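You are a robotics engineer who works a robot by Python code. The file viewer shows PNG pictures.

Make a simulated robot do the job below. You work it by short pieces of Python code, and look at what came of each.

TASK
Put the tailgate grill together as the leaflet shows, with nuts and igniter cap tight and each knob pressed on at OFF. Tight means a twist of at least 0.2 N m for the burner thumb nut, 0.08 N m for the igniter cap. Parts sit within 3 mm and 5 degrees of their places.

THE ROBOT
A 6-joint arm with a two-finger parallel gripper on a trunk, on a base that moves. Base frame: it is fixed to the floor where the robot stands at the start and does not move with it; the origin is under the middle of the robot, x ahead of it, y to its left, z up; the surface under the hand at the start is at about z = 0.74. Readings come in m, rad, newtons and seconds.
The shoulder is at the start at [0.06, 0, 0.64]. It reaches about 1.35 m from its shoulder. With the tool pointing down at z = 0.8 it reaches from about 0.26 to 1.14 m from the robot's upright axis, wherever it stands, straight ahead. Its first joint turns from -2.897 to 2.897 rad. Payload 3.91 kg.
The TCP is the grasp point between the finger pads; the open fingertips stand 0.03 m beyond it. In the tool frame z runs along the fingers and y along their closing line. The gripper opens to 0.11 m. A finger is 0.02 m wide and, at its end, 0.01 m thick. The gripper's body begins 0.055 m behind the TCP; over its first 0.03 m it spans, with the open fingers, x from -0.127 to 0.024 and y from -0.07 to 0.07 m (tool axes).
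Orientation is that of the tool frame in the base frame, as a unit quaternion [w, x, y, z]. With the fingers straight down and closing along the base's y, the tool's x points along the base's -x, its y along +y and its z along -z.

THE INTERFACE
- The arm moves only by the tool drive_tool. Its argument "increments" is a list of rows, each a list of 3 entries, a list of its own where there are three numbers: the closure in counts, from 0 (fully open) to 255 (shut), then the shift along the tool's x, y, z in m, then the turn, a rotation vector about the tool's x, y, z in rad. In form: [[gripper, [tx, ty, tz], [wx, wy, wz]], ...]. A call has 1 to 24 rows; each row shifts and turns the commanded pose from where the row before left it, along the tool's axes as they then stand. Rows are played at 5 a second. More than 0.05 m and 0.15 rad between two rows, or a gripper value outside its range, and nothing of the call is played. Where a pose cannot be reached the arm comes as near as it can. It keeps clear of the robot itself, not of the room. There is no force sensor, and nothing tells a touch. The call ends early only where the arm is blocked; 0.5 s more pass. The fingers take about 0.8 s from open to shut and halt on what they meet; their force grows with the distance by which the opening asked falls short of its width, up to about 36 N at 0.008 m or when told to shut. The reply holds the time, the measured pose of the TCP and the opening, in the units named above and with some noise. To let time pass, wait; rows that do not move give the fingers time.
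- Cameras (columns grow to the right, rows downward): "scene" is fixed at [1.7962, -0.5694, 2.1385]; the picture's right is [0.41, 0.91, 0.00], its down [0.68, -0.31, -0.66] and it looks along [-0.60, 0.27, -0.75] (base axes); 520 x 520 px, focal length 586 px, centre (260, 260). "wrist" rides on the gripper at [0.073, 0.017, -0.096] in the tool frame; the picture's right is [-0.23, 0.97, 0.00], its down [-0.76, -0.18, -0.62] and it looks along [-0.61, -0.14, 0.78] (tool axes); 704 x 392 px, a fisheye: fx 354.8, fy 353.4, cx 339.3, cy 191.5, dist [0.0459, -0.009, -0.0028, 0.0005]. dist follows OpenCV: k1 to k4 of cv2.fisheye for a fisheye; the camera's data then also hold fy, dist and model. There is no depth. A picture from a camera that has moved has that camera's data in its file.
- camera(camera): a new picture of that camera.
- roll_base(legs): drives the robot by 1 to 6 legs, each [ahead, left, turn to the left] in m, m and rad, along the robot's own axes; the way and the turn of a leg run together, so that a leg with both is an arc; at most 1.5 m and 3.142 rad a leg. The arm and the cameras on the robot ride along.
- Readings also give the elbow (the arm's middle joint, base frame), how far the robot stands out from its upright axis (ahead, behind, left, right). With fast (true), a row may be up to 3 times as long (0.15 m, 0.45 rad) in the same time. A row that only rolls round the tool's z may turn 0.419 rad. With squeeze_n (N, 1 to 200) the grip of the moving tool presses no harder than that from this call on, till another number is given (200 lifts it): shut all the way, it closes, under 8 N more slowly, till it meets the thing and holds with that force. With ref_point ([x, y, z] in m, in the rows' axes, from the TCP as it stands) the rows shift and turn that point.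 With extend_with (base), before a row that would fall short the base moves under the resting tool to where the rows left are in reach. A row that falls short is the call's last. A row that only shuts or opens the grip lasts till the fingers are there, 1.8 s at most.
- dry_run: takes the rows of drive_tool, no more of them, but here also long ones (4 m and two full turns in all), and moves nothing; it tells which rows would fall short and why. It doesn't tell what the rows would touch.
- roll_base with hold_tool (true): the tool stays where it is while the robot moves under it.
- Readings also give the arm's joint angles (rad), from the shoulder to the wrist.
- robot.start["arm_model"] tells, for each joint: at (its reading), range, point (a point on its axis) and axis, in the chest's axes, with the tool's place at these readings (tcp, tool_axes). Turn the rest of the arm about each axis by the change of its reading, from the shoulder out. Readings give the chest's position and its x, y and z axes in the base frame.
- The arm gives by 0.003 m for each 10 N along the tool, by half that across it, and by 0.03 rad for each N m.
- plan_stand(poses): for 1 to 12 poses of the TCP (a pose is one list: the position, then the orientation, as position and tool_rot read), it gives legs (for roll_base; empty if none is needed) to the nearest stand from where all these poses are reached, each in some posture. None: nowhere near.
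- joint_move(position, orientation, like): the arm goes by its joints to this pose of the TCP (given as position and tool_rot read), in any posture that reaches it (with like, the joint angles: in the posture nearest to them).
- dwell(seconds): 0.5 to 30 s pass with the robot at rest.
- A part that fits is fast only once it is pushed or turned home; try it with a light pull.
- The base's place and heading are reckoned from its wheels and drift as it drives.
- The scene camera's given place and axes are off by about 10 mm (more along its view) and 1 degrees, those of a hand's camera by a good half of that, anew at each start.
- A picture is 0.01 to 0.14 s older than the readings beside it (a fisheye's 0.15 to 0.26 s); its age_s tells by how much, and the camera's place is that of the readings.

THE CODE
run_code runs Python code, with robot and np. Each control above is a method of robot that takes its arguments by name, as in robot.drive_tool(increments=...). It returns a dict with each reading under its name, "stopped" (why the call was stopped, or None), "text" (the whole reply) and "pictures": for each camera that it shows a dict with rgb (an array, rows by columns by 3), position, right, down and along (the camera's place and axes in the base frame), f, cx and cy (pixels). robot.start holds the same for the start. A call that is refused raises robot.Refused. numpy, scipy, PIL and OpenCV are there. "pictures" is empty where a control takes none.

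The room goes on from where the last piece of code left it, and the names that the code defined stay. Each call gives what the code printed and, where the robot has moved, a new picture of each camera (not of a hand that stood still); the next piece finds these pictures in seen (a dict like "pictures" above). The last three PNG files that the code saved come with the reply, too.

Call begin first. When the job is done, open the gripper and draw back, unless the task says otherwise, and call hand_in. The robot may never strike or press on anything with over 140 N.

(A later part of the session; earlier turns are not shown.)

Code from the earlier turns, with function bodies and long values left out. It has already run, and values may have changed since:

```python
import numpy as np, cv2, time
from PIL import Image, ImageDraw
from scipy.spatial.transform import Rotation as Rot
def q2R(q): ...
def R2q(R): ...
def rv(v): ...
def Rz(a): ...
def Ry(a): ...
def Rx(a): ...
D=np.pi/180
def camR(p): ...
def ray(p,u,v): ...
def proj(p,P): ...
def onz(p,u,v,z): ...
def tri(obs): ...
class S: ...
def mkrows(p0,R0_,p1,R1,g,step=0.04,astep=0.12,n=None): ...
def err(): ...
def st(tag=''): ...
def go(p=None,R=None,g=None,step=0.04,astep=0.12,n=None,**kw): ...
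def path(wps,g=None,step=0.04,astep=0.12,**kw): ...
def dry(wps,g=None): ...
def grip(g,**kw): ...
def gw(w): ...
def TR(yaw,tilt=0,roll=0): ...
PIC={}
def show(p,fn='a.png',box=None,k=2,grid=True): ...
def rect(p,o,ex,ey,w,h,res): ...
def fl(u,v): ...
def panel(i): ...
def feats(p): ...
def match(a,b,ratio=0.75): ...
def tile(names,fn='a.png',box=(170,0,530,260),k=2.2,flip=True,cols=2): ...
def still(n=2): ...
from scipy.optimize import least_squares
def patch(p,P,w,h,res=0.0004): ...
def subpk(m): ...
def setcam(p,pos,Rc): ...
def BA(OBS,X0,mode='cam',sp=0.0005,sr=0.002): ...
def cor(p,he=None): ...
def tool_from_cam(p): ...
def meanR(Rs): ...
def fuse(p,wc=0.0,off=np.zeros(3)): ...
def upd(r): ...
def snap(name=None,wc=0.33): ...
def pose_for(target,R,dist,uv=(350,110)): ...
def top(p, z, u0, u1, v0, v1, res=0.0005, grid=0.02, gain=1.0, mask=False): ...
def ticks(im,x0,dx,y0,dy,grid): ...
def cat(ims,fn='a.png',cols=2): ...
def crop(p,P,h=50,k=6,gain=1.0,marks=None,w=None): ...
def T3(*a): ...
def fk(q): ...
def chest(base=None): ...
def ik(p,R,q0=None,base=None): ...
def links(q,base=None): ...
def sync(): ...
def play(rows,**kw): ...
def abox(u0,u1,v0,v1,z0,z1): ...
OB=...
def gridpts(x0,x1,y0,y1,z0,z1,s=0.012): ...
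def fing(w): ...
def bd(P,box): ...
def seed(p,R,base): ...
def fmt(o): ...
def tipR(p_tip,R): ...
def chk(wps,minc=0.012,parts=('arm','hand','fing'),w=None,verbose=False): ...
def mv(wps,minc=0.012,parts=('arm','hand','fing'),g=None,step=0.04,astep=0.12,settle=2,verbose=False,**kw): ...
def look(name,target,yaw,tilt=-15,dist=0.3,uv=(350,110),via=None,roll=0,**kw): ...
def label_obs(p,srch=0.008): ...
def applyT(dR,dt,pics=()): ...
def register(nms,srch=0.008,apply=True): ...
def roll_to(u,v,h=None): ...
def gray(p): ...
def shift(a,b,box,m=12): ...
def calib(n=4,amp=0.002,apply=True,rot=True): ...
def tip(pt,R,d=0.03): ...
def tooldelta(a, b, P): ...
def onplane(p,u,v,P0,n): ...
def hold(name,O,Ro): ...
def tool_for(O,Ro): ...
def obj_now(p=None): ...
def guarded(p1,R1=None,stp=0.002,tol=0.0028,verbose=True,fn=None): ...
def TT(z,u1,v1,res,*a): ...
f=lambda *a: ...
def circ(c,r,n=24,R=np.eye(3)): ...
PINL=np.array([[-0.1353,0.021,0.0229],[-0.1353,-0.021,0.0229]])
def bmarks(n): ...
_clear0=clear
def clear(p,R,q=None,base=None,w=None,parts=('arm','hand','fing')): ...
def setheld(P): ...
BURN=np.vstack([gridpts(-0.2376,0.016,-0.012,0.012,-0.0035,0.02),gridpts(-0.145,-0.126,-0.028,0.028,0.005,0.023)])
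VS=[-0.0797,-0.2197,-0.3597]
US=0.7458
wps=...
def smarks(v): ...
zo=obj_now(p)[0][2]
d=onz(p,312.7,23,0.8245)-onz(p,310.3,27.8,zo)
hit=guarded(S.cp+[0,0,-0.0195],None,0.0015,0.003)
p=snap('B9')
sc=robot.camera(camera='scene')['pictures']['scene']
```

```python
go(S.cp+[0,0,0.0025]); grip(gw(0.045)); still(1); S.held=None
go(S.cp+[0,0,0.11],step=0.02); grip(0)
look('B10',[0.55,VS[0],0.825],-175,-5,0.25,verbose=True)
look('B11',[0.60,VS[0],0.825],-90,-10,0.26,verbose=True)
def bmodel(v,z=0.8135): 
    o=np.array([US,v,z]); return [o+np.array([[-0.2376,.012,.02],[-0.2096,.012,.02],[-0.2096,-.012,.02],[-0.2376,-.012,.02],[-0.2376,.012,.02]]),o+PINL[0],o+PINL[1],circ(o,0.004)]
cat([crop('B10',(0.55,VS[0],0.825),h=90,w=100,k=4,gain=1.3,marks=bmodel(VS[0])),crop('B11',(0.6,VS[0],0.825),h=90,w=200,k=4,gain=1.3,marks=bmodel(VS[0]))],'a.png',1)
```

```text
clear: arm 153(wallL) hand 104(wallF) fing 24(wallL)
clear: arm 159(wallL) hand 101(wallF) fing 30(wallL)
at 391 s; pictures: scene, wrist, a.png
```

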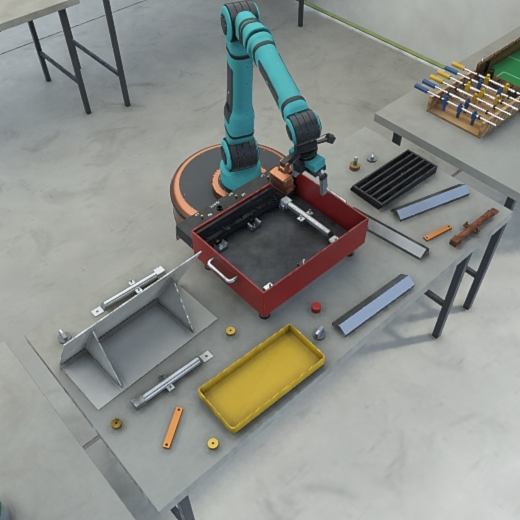

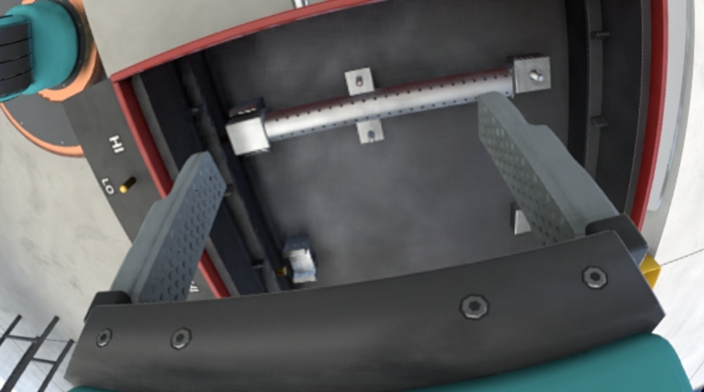

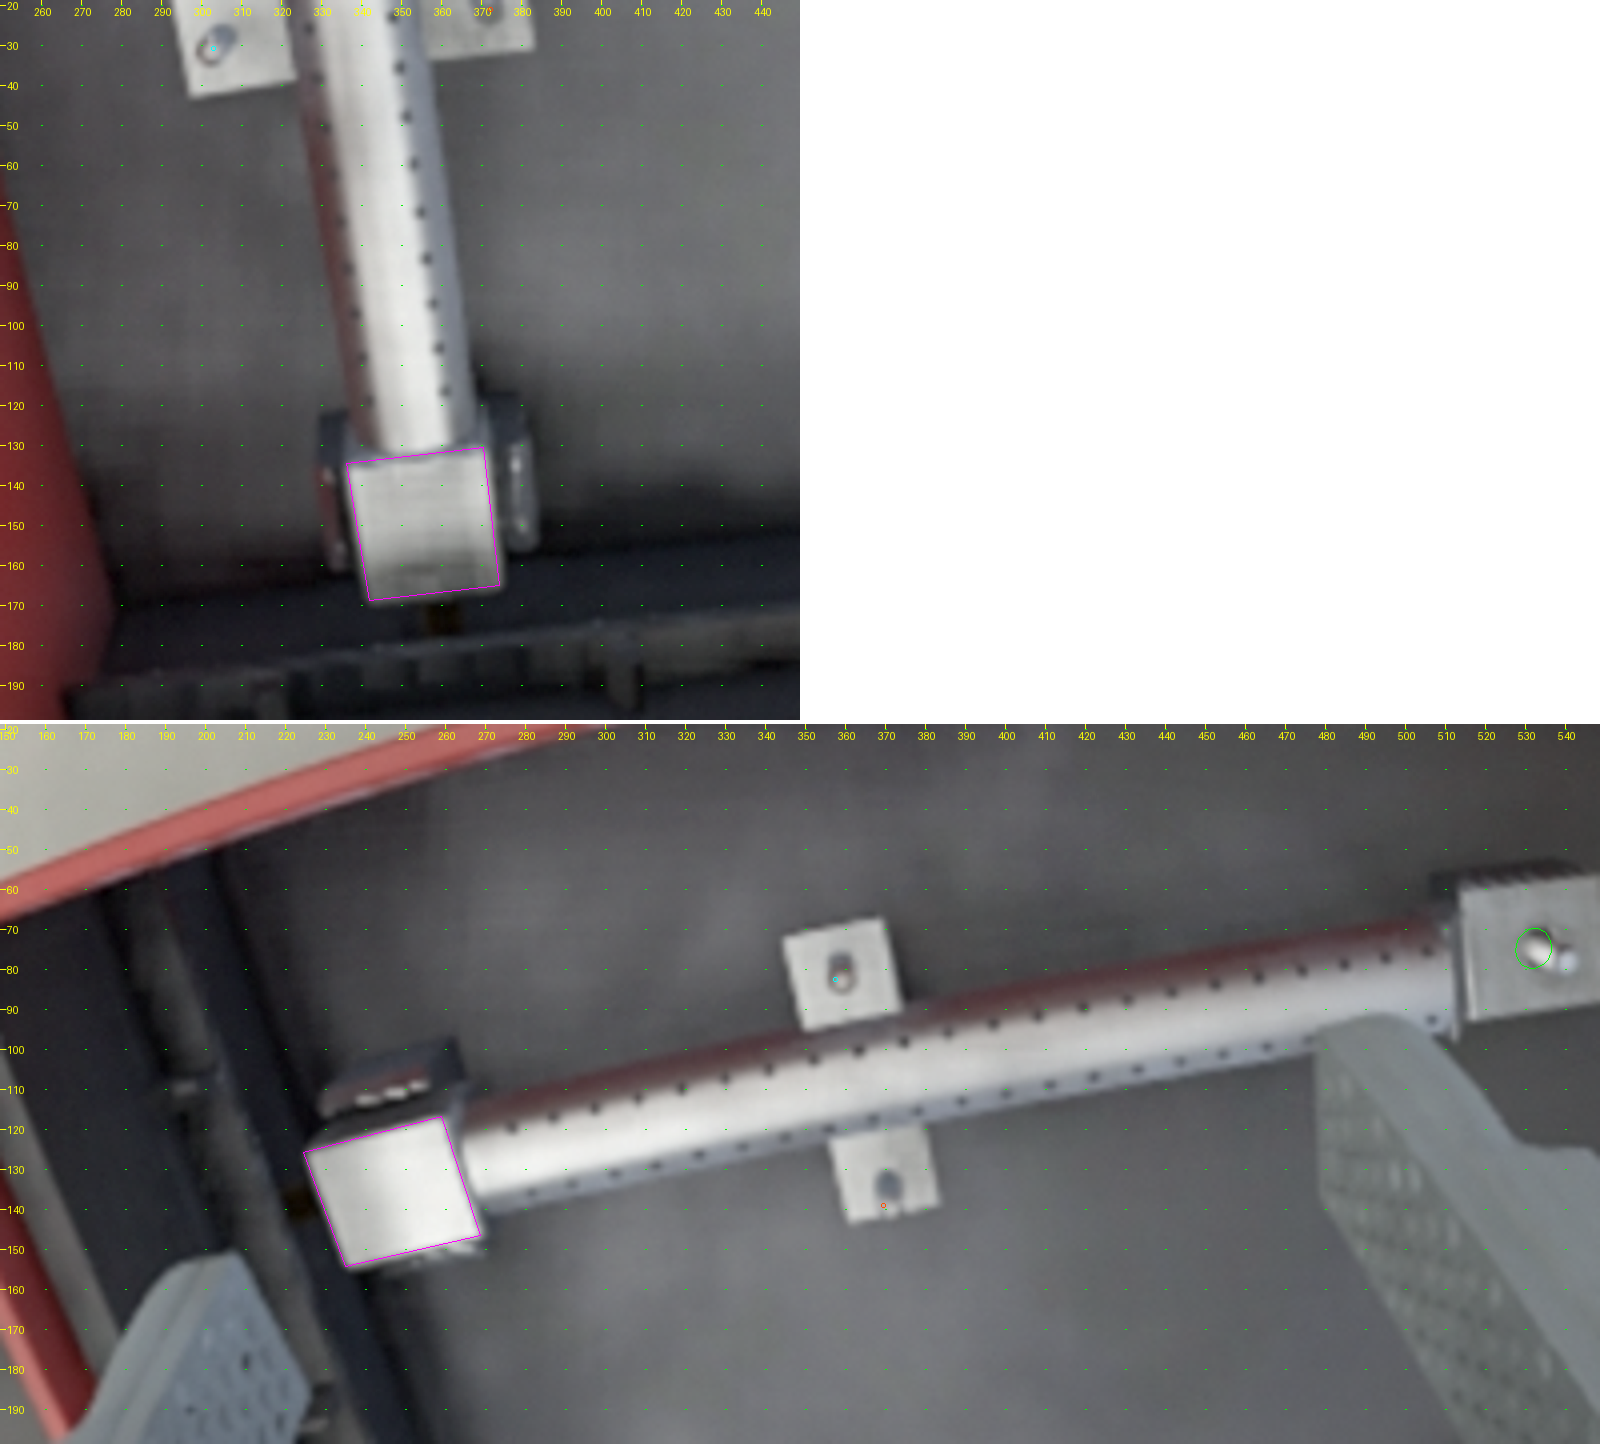

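```python
OB['bL']=abox(0.508,0.76,VS[0]-0.028,VS[0]+0.028,0.80,0.837)
mv([([0.55,-0.05,1.1],TR(-40,0)),([0.45,0.15,1.2],TR(0,0))])
roll_to(0.0,-0.45); st()
T=[0.435,-0.22,0.8657]
look('R0',T,0,-15,0.26,via=[([0.43,-0.25,1.15],None)]); look('R1',T,80,-15,0.26); look('R2',T,175,-15,0.26)
register(['R0','R1','R2'],0.02); register(['R0','R1','R2'])
look('A0',[0.43,-0.66,0.755],90,-12,0.27,via=[([0.42,-0.4,1.02],TR(100,-10))],verbose=True)
look('A1',[0.43,-0.66,0.755],0,0,0.25,verbose=True)
look('A2',[0.43,-0.80,0.755],0,0,0.24,verbose=True)
cat([top(n,0.755,0.38,0.49,-0.92,-0.52,0.00028,0.01,1.1) for n in ['A0','A1','A2']],'b.png',1)
```

```text
base [-0.0045 -0.4472 -0.3151] None
 p [ 0.4778 -0.453   1.2002] err mm [-0.9  0.1  0.1] deg [-0.04  0.11 -0.04] w 0.1095 t 399.0
R0 7 [0.5056 1.5179]
R1 4 [-0.0882  1.4104]
R2 6 [-0.2856  1.9955]
reg: yaw -0.06 deg, shift at panel [-0.0866 -1.6612] rms 0.3283854667987746 scale 1.0007008715889896
R0 7 [ 0.4171 -0.1323]
R1 4 [-0.1744 -0.2538]
R2 6 [-0.3668  0.3318]
reg: yaw -0.00 deg, shift at panel [-0.0013 -0.0029] rms 0.32898891134888586 scale 1.000708498365285
clear: arm 158(easel) hand 71(wallF) fing 63(gusset)
clear: arm 158(easel) hand 53(easel) fing 63(gusset)
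clear: arm 168(easel) hand 59(easel) fing 108(table)
at 421 s; pictures: scene, wrist, b.png
```

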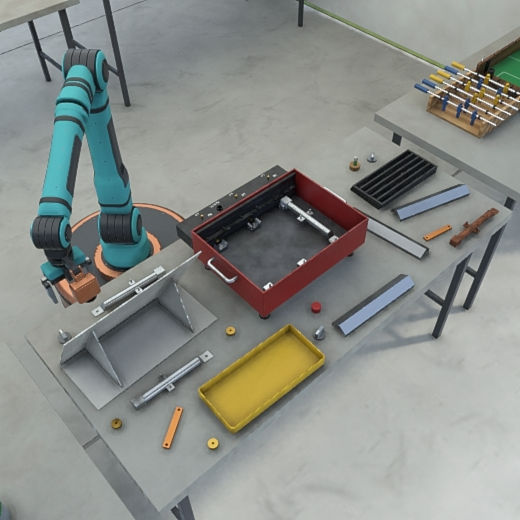

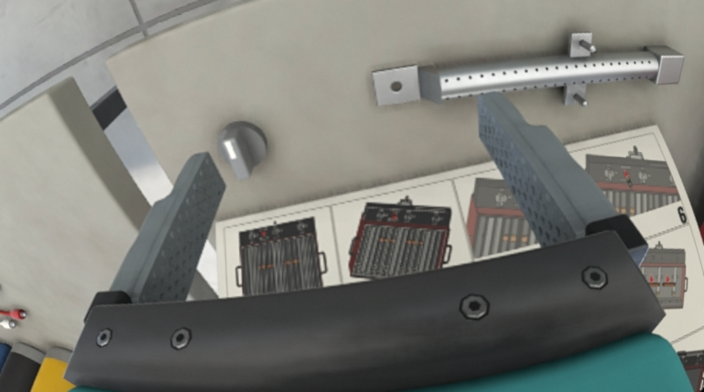

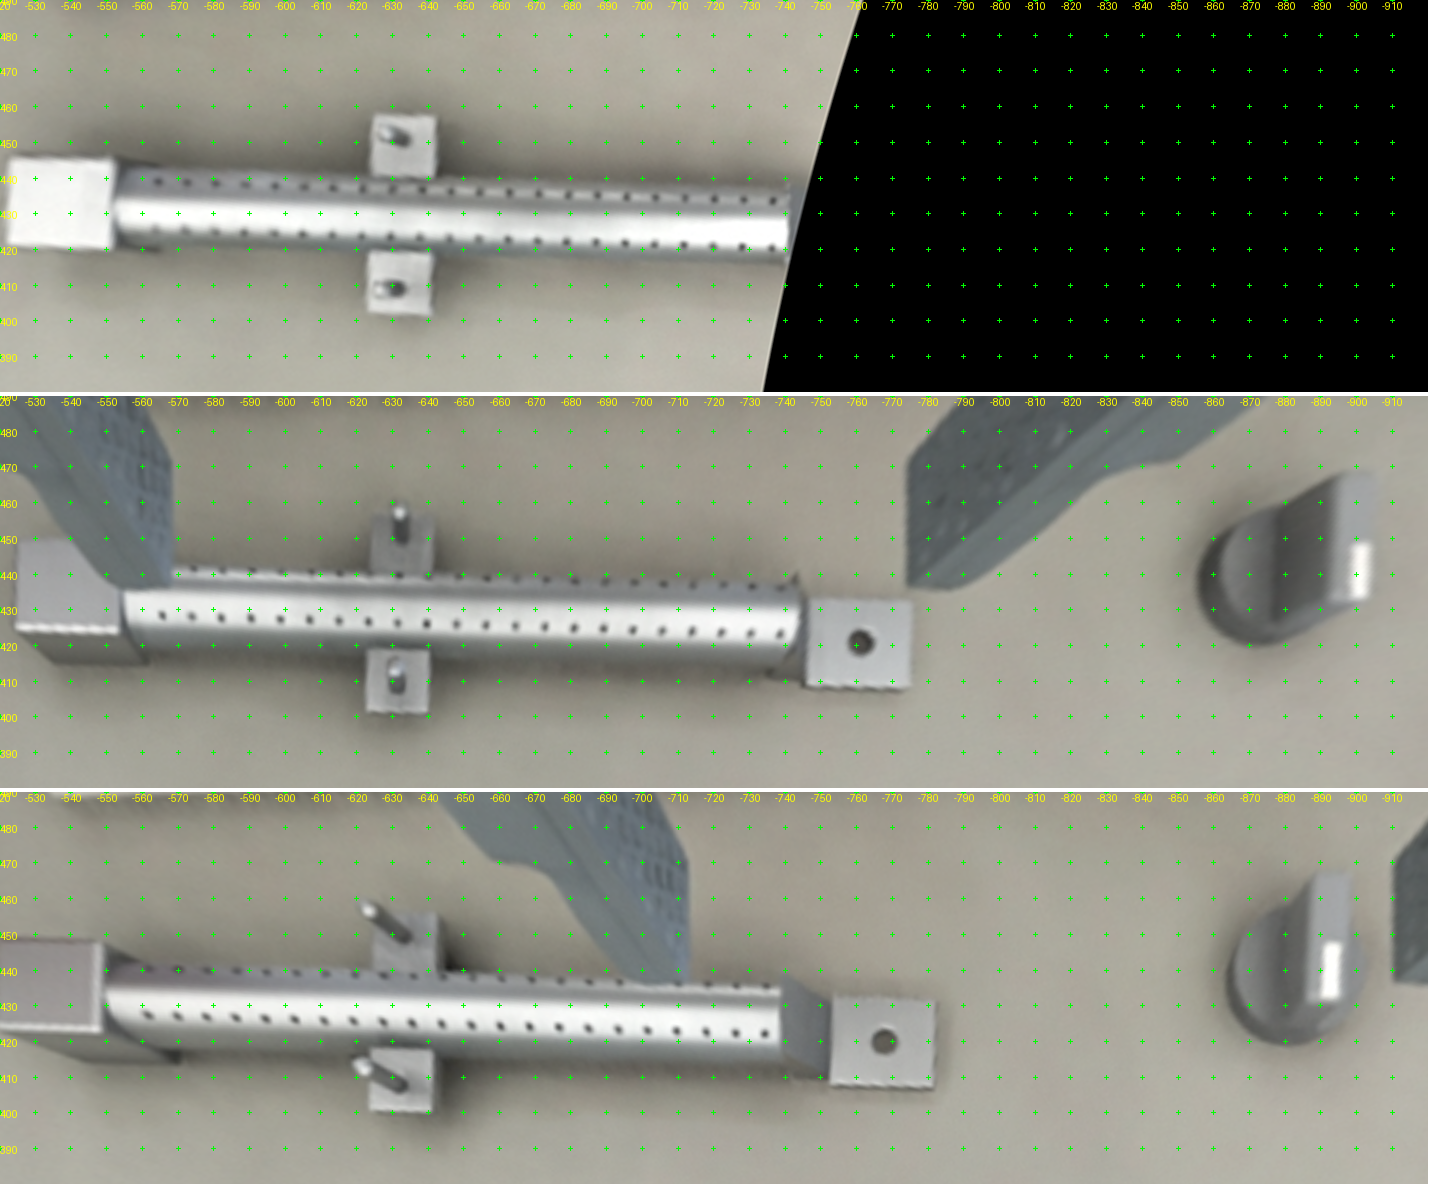

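```python
f=lambda *a:TT(0.755,0.49,-0.52,0.00028,*a)
hA=f('A1',861,247,'A2',884,250); p1=f('A0',385,133,'A1',400,116,'A2',369,118); p2=f('A0',381,291,'A1',395,275,'A2',362,274)
d=hA-(p1+p2)/2; yA=np.degrees(np.arctan2(d[1],d[0])); print(yA,np.linalg.norm(d[:2])); hA[2]=0.7442
Rg=TR(yA+180,0); pg=hA-Rz(yA*D)@[0.047,0,0]; pg[2]=0.7735
mv([(pg+[0,0,0.12],Rg),(pg+[0,0,0.02],Rg)],g=gw(0.045),verbose=True); calib(); p=snap('A3')
S_o=hA
crop(p,(340,140),h=140,w=130,k=3,marks=[circ(hA,0.004),hA+Rz(yA*D)@PINL[0],hA+Rz(yA*D)@PINL[1],np.array([S.cp+[0,0,-0.03],S.cp+[0,0,-0.05]])]).save('a.png')
```

```text
[ 425.  -766.8  744.2] [0.5, 0.6]
[ 450.3 -632.4  766.6] [0.6, 0.5, 0.8]
[ 408.2 -631.3  767.3] [0.5, 0.5, 0.5]
-91.7973179883555 0.13505649941964812
clear: arm 95(gusset) hand 47(gusset) fing 9(easel)
Traceback (most recent call last):
  File "code61", line 6, in <module>
    mv([(pg+[0,0,0.12],Rg),(pg+[0,0,0.02],Rg)],g=gw(0.045),verbose=True); calib(); p=snap('A3')
    ~~^^^^^^^^^^^^^^^^^^^^^^^^^^^^^^^^^^^^^^^^^^^^^^^^^^^^^^^^^^^^^^^^^^
  File "code32", line 18, in mv
    chk(wps,minc,parts,None if g is None else max(S.w,0.11*(1-g/255)),verbose)
    ~~~^^^^^^^^^^^^^^^^^^^^^^^^^^^^^^^^^^^^^^^^^^^^^^^^^^^^^^^^^^^^^^^^^^^^^^^
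  File "code32", line 15, in chk
    if v[0]<minc: raise RuntimeError('clearance %s %s'%(k,v))
                  ^^^^^^^^^^^^^^^^^^^^^^^^^^^^^^^^^^^^^^^^^^^
RuntimeError: clearance fing (np.float64(0.009082953596442922), 'easel', array([ 0.4265, -0.7198,  0.7935]))
at 421 s; pictures: none, as the robot has not moved
```

```python
grip(gw(0.045))
mv([(pg+[0,0,0.12],Rg),(pg+[0,0,0.02],Rg)],verbose=True); calib(); p=snap('A3')
crop(p,(340,140),h=140,w=130,k=3,marks=[circ(hA,0.004),hA+Rz(yA*D)@PINL[0],hA+Rz(yA*D)@PINL[1],np.array([S.cp+[0,0,-0.03],S.cp+[0,0,-0.05]])]).save('a.png')
```

```text
clear: arm 95(gusset) hand 47(gusset) fing 24(table)
calib mm [-0.95 -1.13  0.64] deg [ 0.2  -0.08  0.08]
at 431 s; pictures: scene, wrist, a.png
```

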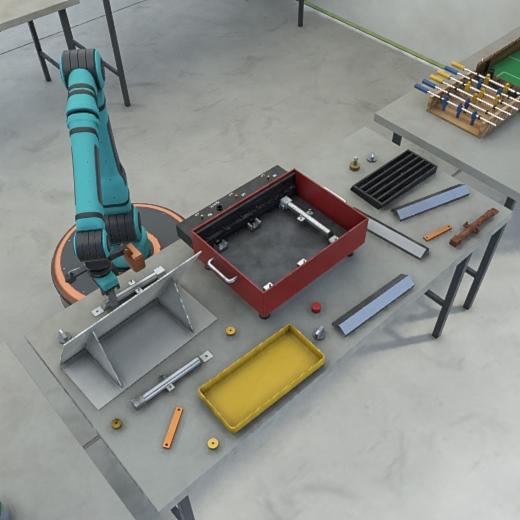

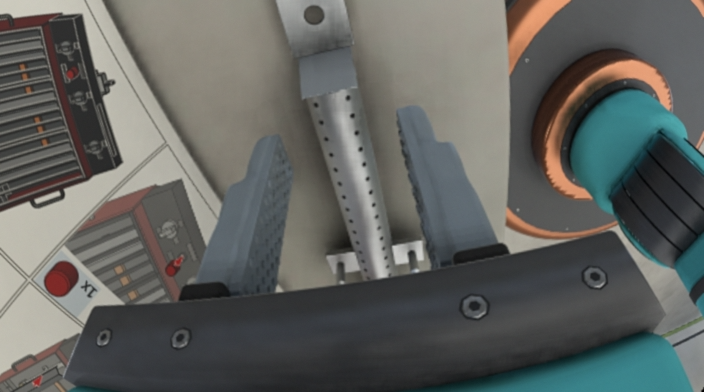

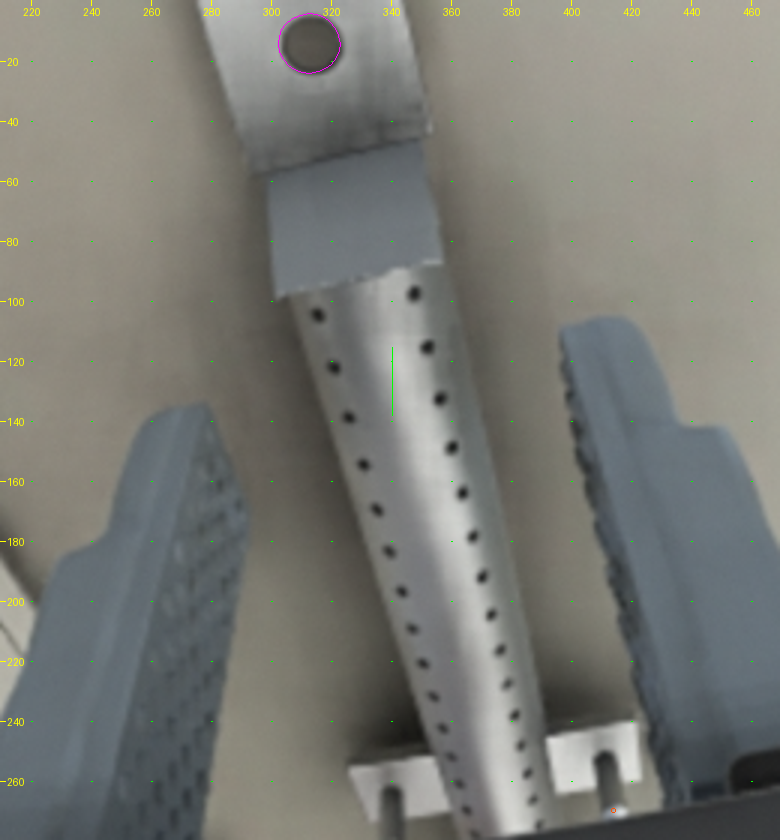

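```python
mv([(pg,Rg)],minc=0.002,step=0.01); grip(255); still(2); st(); snap('A5')
go(S.cp+[0,0,0.012],step=0.004); still(2); p=snap('A6')
def holefit(p,guess=(310,28)):
    g=gray(p); x0,y0=int(guess[0])-18,max(0,int(guess[1])-18); t=g[y0:y0+37,x0:x0+37]
    th=(np.percentile(t,8)+np.percentile(t,70))/2; n,lab,stt,cen=cv2.connectedComponentsWithStats((t<th).astype(np.uint8)); k=lab[int(guess[1])-y0,18]
    return cen[k]+[x0,y0],stt[k,4]
uv,ar=holefit(PIC['A5']); print(uv,ar,holefit(PIC['A6']),holefit(PIC['B6']))
hA2=onz(PIC['A5'],*uv,0.7442); print(hA2); hold('A5',hA2,Rz(yA*D)); setheld(BURN)
wps=[(S.cp+[-0.01,0,0.21],None),tool_for([0.44,-0.42,0.97],Rz(-70*D)),tool_for([0.66,-0.25,0.97],Rz(-10*D)),tool_for([US+0.008,VS[1],0.96],Rz(0)),tool_for([US+0.008,VS[1],0.836],Rz(0))]
mv(wps,minc=0.007,verbose=True,step=0.03,astep=0.1); calib()
go(*tool_for([US,VS[1],0.8305],Rz(0)),step=0.003); still(2); p=snap('A8'); st()
cat([crop('A6',(360,140),h=140,w=100,k=2,marks=bmarks('A6')),crop(p,(310,45),h=45,w=60,k=7,marks=bmarks('A8')[:1]+smarks(VS[1]))],'a.png')
```

```text
p [ 0.4259 -0.72    0.7741] err mm [-0.5 -0.2  0.6] deg [-0.29  0.22  0.11] w 0.0213 t 433.2
[309.9953  24.8345] 429 (array([309.8768,  24.6847]), np.int32(406)) (array([309.8428,  27.5946]), np.int32(407))
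[ 0.4245 -0.768   0.7442]
clear: arm 82(wallB) hand 38(wallB) fing 38(floor) held 8(ledB)
calib mm [ 0.68  1.67 -3.38] deg [-0.08  0.09 -0.11]
 p [ 0.6981 -0.2198  0.8594] err mm [ 0.6 -0.3 -0.2] deg [-0.12 -0.08 -0.13] w 0.0213 t 451.6
at 452 s; pictures: scene, wrist, a.png
```

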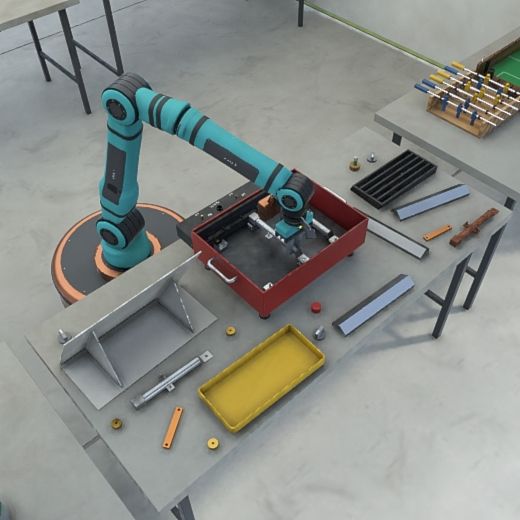

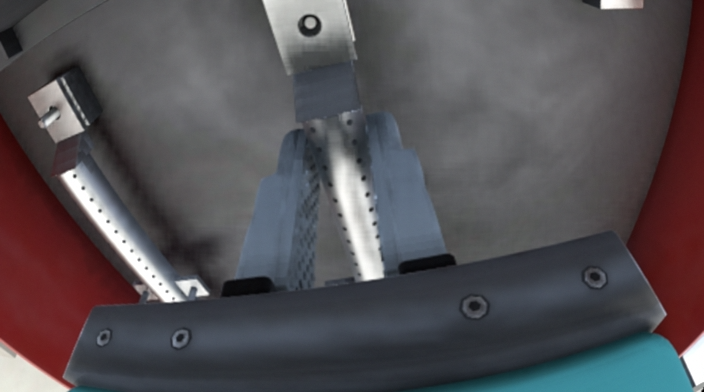

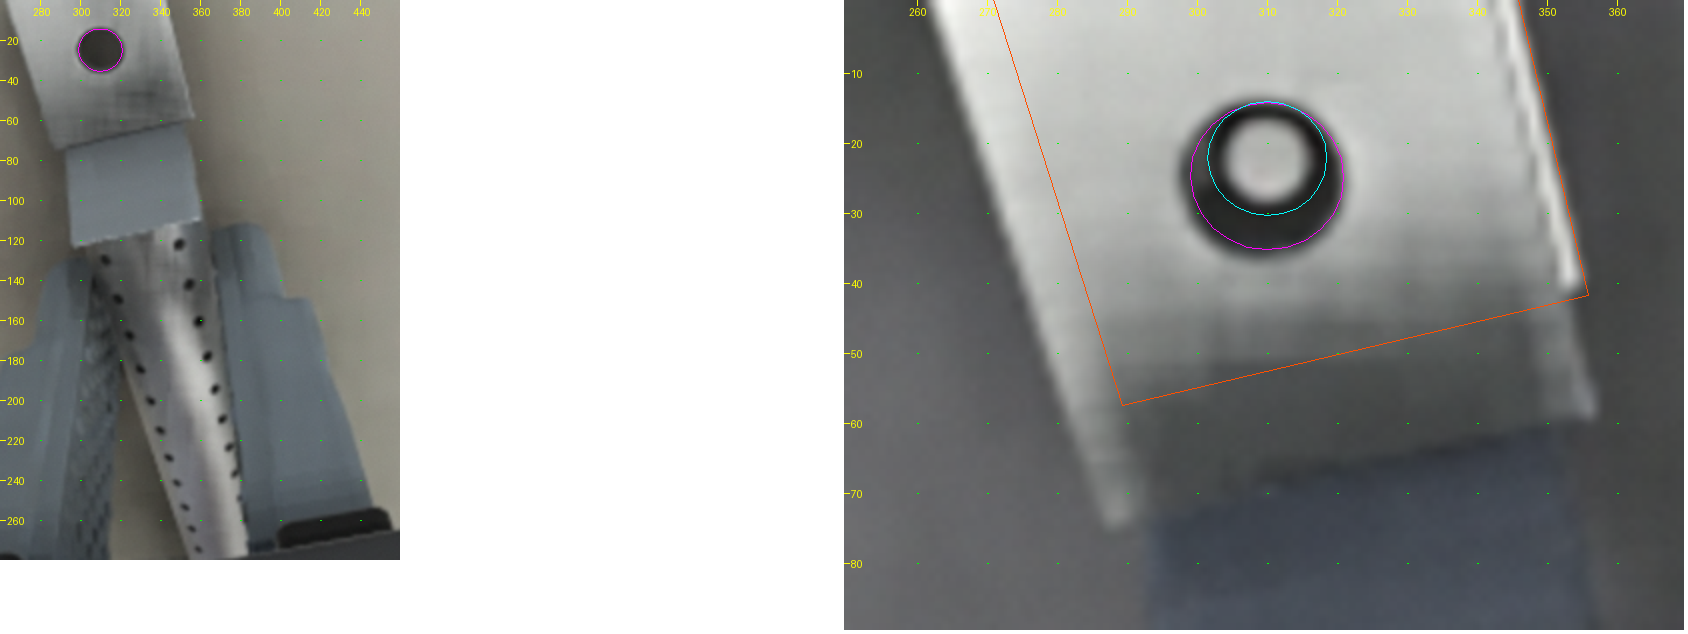

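```python
hit=guarded(S.cp+[0,0,-0.0195],None,0.0015,0.0026,verbose=5); p=snap('A9'); o=obj_now(p)[0]; print(hit,o)
if abs(o[2]-0.8138)<0.0015:
    go(S.cp+[0,0,0.002]); grip(gw(0.045)); still(1); S.held=None
    go(S.cp+[0,0,0.11],step=0.02); grip(0)
    OB['bM']=abox(0.508,0.76,VS[1]-0.028,VS[1]+0.028,0.80,0.837)
    look('A11',[0.61,VS[1],0.825],90,-10,0.26,verbose=True)
    crop('A11',(0.62,VS[1],0.825),h=70,w=200,k=4,gain=1.3,marks=bmodel(VS[1])).save('a.png')
```

```text
cmd 697.5 -219.5 846.1 | err 0.3 -0.9 -0.9 | rot -0.12 0.09 -0.11 | w 21.3
cmd 697.5 -219.5 844.6 | err -0.7 -1.1 0.0 | rot -0.13 0.11 -0.11 | w 21.3
cmd 697.5 -219.5 843.1 | err -0.0 -0.3 0.1 | rot -0.14 0.22 -0.07 | w 21.3
cmd 697.5 -219.5 841.6 | err 0.2 -1.0 0.8 | rot -0.17 0.22 -0.06 | w 21.3
cmd 697.5 -219.5 840.1 | err -0.0 -1.0 2.3 | rot -0.18 0.25 -0.04 | w 21.3
False [ 0.7457 -0.2205  0.8123]
clear: arm 166(wallB) hand 110(wallF) fing 64(wallF)
at 469 s; pictures: scene, wrist, a.png
```

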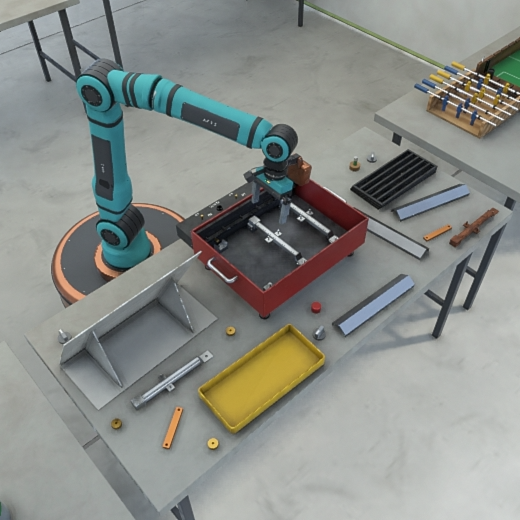

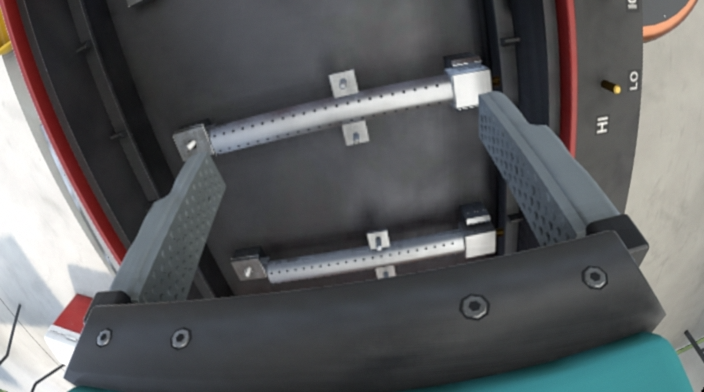

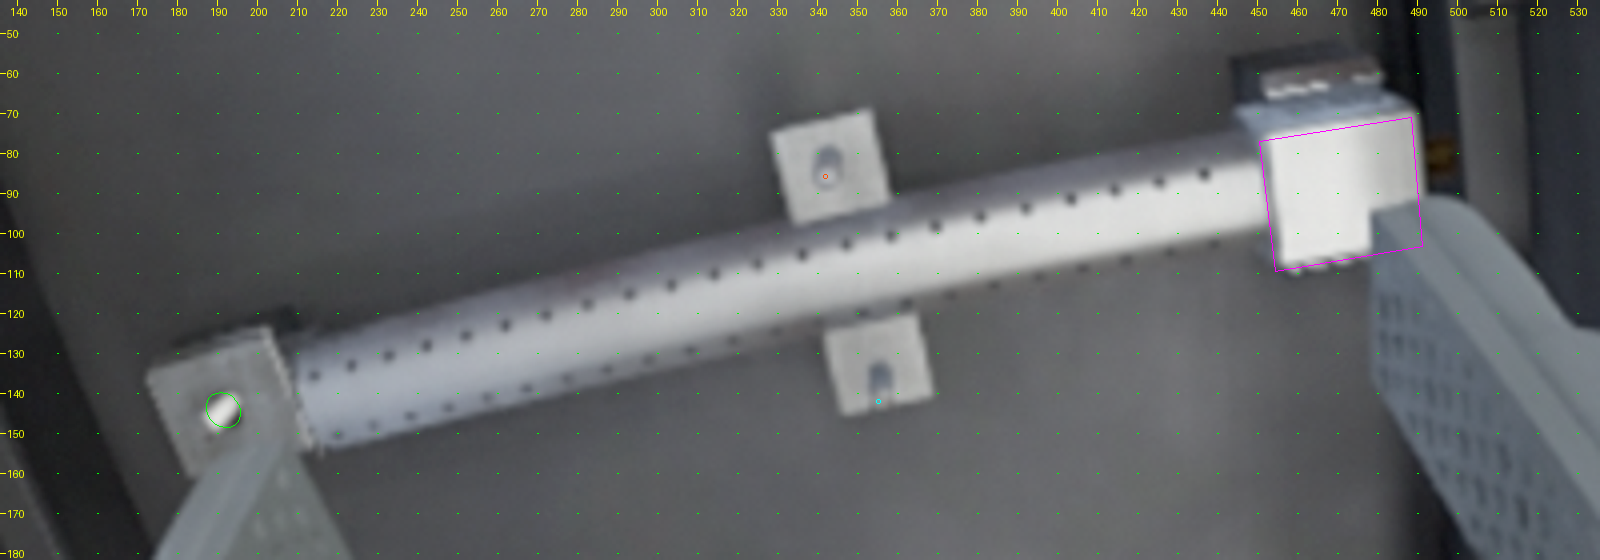

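```python
mv([([0.45,-0.3,1.02],TR(60,0)),([0.40,-0.7,1.0],TR(20,0))])
KA=[0.44,-0.88,0.76]
look('K0',KA,0,-10,0.20,verbose=True)
look('K1',KA,-80,5,0.20,verbose=True)
look('K2',KA,-10,30,0.19,verbose=True)
cat([crop(n,KA,h=55,k=6,gain=1.2) for n in ['K0','K1','K2','A2']],'a.png',2)
```

```text
clear: arm 95(easel) hand -5(easel) fing 33(tabR)
Traceback (most recent call last):
  File "code65", line 4, in <module>
    look('K0',KA,0,-10,0.20,verbose=True)
    ~~~~^^^^^^^^^^^^^^^^^^^^^^^^^^^^^^^^^
  File "code32", line 24, in look
    mv((via or [])+[(tp,R)],**kw); return snap(name)
    ~~^^^^^^^^^^^^^^^^^^^^^^^^^^^
  File "code32", line 18, in mv
    chk(wps,minc,parts,None if g is None else max(S.w,0.11*(1-g/255)),verbose)
    ~~~^^^^^^^^^^^^^^^^^^^^^^^^^^^^^^^^^^^^^^^^^^^^^^^^^^^^^^^^^^^^^^^^^^^^^^^
  File "code32", line 15, in chk
    if v[0]<minc: raise RuntimeError('clearance %s %s'%(k,v))
                  ^^^^^^^^^^^^^^^^^^^^^^^^^^^^^^^^^^^^^^^^^^^
RuntimeError: clearance hand (np.float64(-0.005291182045360132), 'easel', array([ 0.4406, -0.8817,  0.8482]))
at 474 s; pictures: scene, wrist
```

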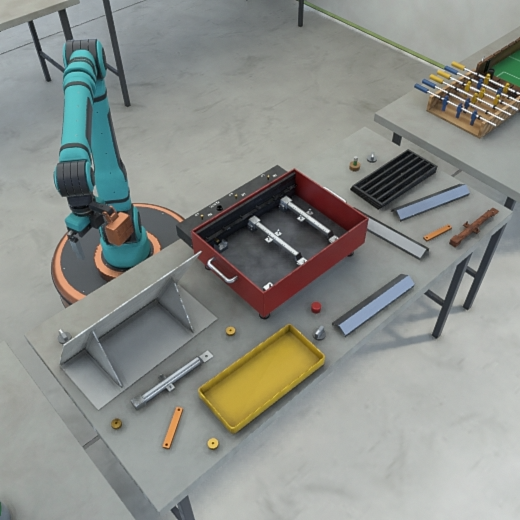

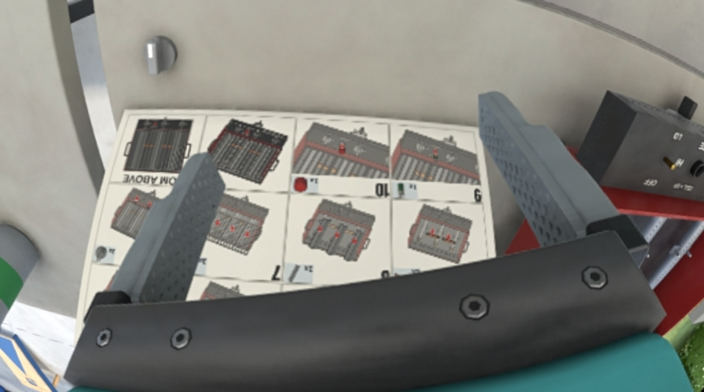

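```python
look('K2',KA,-10,30,0.20,verbose=True)
look('K1',KA,-90,0,0.21,via=[([0.38,-0.83,0.93],TR(-40,10))],verbose=True)
look('K0',KA,-180,-15,0.20,via=[([0.42,-0.87,0.90],TR(-135,-5))],verbose=True)
cat([crop(n,KA,h=55,k=6,gain=1.2) for n in ['K0','K1','K2','A2']],'a.png',2)
```

```text
clear: arm 137(tabR) hand 82(tabR) fing 36(tabR)
clear: arm 121(easel) hand 77(easel) fing 26(gusset)
clear: arm 129(easel) hand 81(easel) fing 29(gusset)
at 484 s; pictures: scene, wrist, a.png
```

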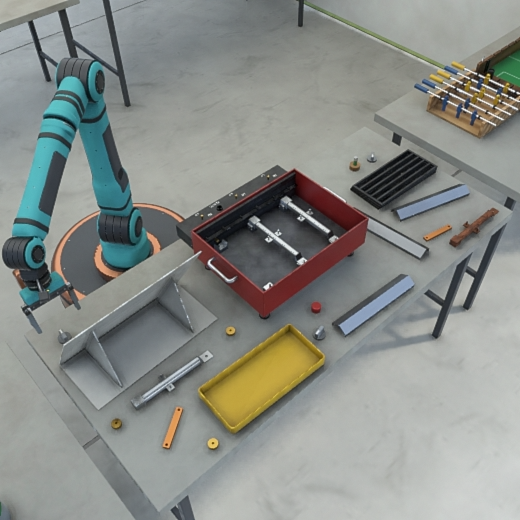

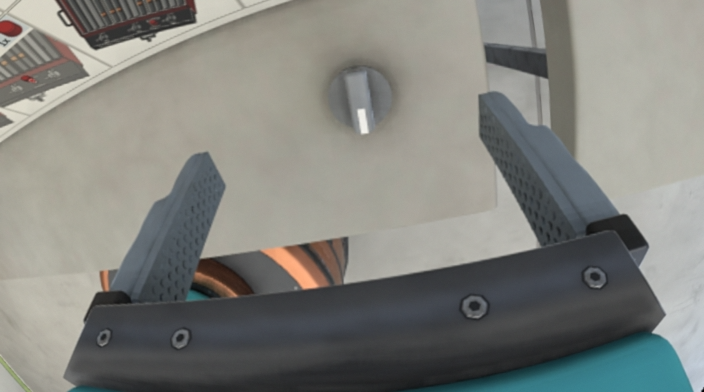

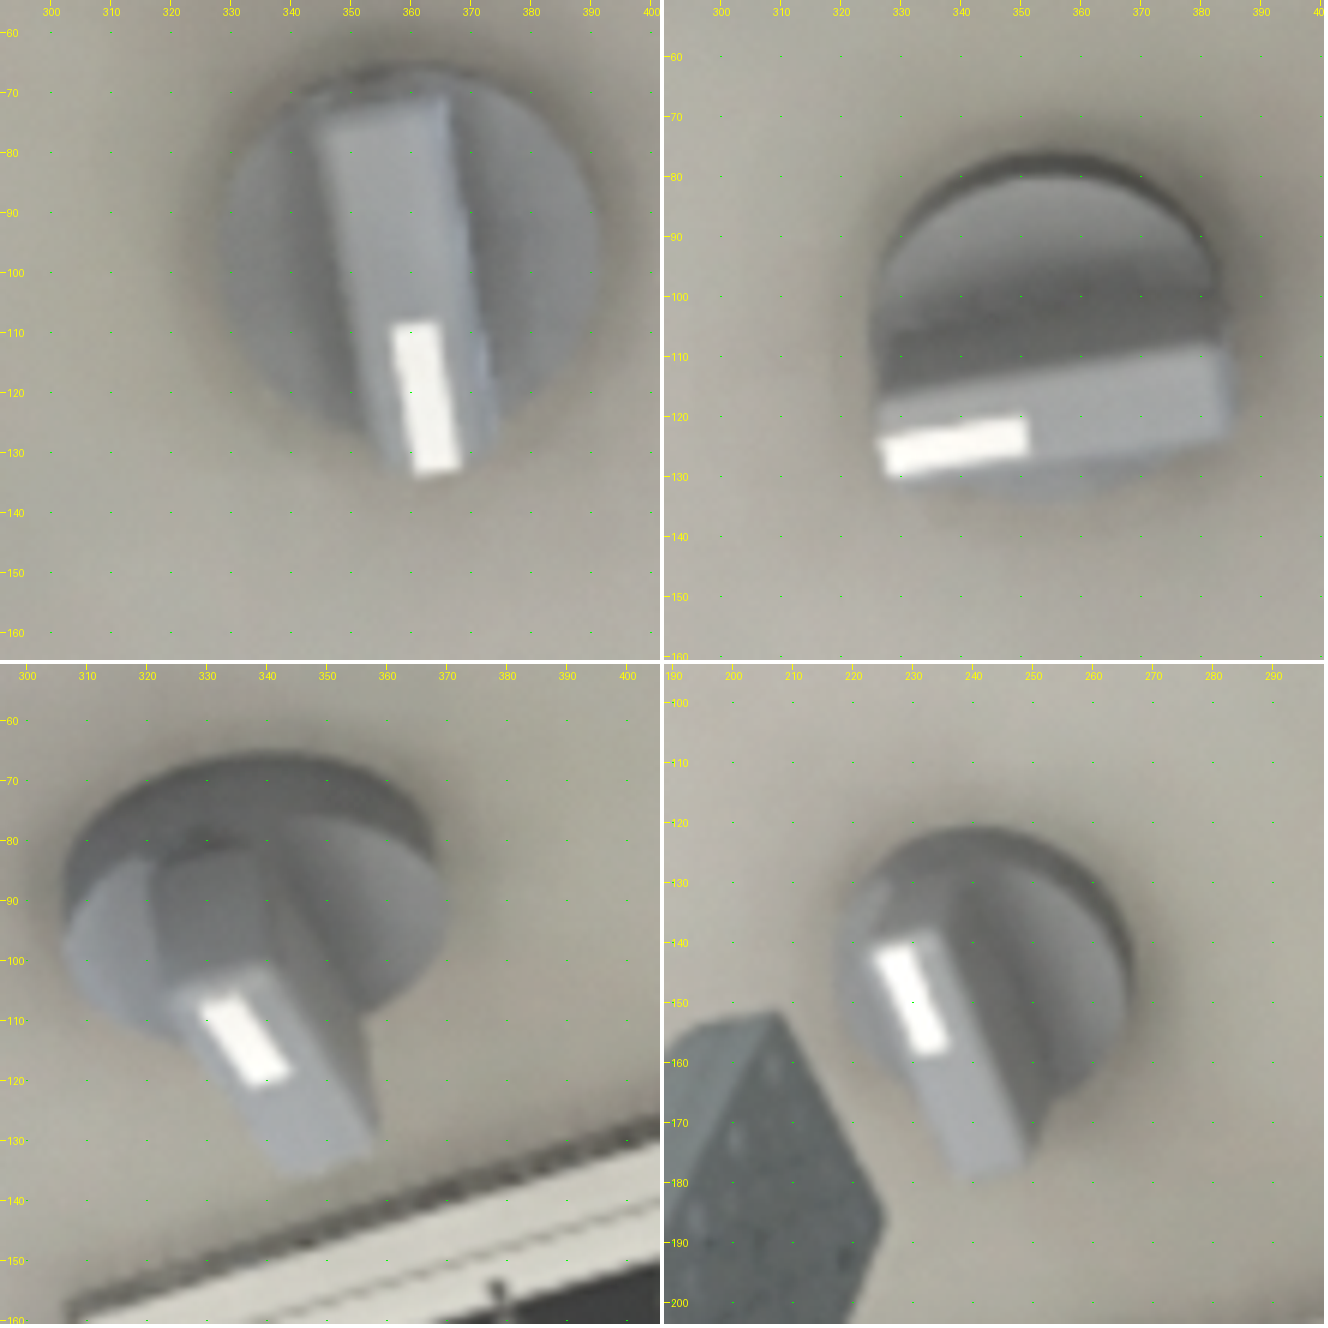

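```python
m1=T3('K0',364.5,133.3,'K1',327,127,'K2',331.8,106.2,'A2',226.5,141); m0=T3('K0',360.8,108.3,'K1',351,123.2,'K2',341,120,'A2',233.2,158.5)
d=m1-m0; yK=np.degrees(np.arctan2(d[1],d[0])); print(yK,np.linalg.norm(d))
def fitcircle(obs,x0):
    def f(x):
        r=[]
        for n,pts_,z in obs:
            c_=proj(PIC[n],circ([x[0],x[1],x[3] if z is None else z],x[2],360))
            for q in pts_: r.append(np.min(np.linalg.norm(c_-q,axis=1)))
        return np.array(r)
    s=least_squares(f,x0,diff_step=None,x_scale=1e-3,jac='3-point',method='trf'); return s.x,np.round(s.fun,1)
obs=[('K0',[(328,97),(392,97),(380,118),(338,118),(383,76),(335,77)],None),('K1',[(355,80),(332,89),(378,89),(355,134.5),(325,107)],None),('K2',[(306.5,98),(370,91),(360,106),(315,110),(355,77)],None),('A2',[(217,146),(255,130),(266,150),(258,164)],None),
     ('K2',[(340,65),(315,73),(362,71)],0.7405),('K1',[(355,75.5)],0.7405),('A2',[(243,120.7),(260,128)],0.7405)]
x,r=fitcircle(obs,[0.44,-0.88,0.018,0.748]); print(x*1000,r)
KC=np.array([x[0],x[1],0.7405])
def kmodel(o,yaw,R=None):
    R=Rz(yaw*D) if R is None else R
    return [circ(o,0.018,R=R),circ(o+R@[0,0,0.0085],0.018,R=R),o+np.array([[.016,.005,.031],[-.016,.005,.031],[-.016,-.005,.031],[.016,-.005,.031],[.016,.005,.031]])@R.T]
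cat([crop(n,KA,h=45,k=6,gain=1.2,marks=kmodel(KC,yK)) for n in ['K0','K1','K2','A2']],'a.png',2)
```

```text
[ 426.6 -887.   765.9] [0.3, 1.1, 1.0, 0.6]
[ 441.  -887.7  766.4] [0.1, 0.9, 1.1, 0.6]
177.1728864689678 0.014427187044477048
[ 443.8264 -887.7679   18.9571  746.893 ] [0.5 0.4 2.1 1.1 0.6 0.3 1.  0.3 0.4 1.6 0.4 0.2 0.1 0.6 0.1 0.1 0.5 0.5 1.1 1.2 1.7 1.2 1.2 0.2 0.1 1. ]
at 484 s; pictures: a.png
```

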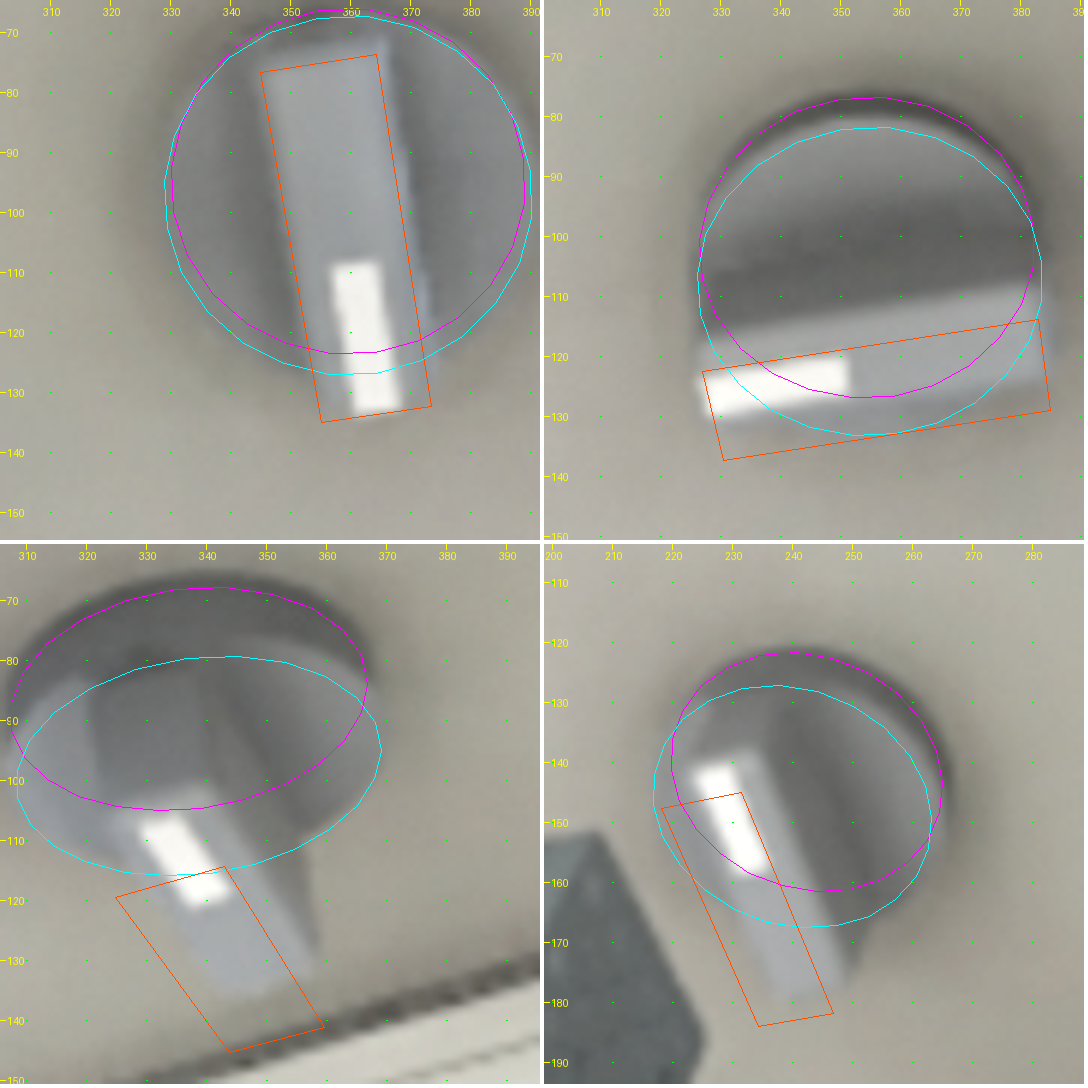

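```python
def kmodel(o,yaw,R=None):
    R=Rz(yaw*D) if R is None else R
    return [circ(o,0.019,R=R),circ(o+R@[0,0,0.0068],0.019,R=R),o+np.array([[.018,.0055,.0255],[-.018,.0055,.0255],[-.018,-.0055,.0255],[.018,-.0055,.0255],[.018,.0055,.0255]])@R.T,o+np.array([[.0027,0,.0257],[.0172,0,.0257]])@R.T]
def calib(n=4,amp=0.002,apply=True,rot=True):
    p0=S.cp.copy(); E=[];A=[]
    for i in range(n):
        go(p0+[0,0,amp*(i%2==0)]); still(1); snap(); E.append(S.mp-S.cp); A.append(Rot.from_matrix(S.mR@S.cR.T).as_rotvec())
    e=np.mean(E,0); a=np.mean(A,0); print('calib mm',np.round(e*1000,2),'deg',np.round(a/D,2))
    if apply:
        R=S.cR; S.cp=S.cp+e
        if rot: S.cR=rv(a*0.4)@S.cR
        go(p0,R); still(1)
grip(gw(0.035)); Rg=TR(yK-360,0); pg=np.array([KC[0],KC[1],0.7805])
mv([(pg+[0,0,0.03],Rg)],verbose=True); calib(); mv([(pg,Rg)],minc=0.005,step=0.01,verbose=True); snap('K3')
grip(255); still(1); st(); snap('K4'); hold('K4',KC,Rz(yK*D))
KS=np.array([0.45,0.15,0.7405])
wps=[(S.cp+[0,0,0.03],None),(S.cp+[-0.04,0,0.2],None),([0.42,-0.4,1.0],TR(-110,0)),([0.43,0.1,1.0],TR(-20,0)),tool_for(KS+[0,0,0.15],Rz(0)),tool_for(KS+[0,0,0.012],Rz(0))]
mv(wps,verbose=True); calib(); snap('K5')
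cat([crop(n,(340,110),h=70,k=4,marks=kmodel(obj_now(n)[0],0,obj_now(n)[1])) for n in ['K4','K5']],'a.png')
```

```text
clear: arm 94(easel) hand 29(easel) fing 41(table)
calib mm [ 1.46 -1.65  2.19] deg [-0.28  0.27 -0.18]
clear: arm 77(gusset) hand 14(easel) fing 11(table)
 p [ 0.4441 -0.8884  0.7804] err mm [ 0.3 -0.6 -0.1] deg [0.02 0.11 0.06] w 0.0113 t 494.4
clear: arm 87(easel) hand 21(easel) fing 22(table)
calib mm [-1.6   1.69 -0.61] deg [-0.05 -0.15  0.11]
at 509 s; pictures: scene, wrist, a.png
```

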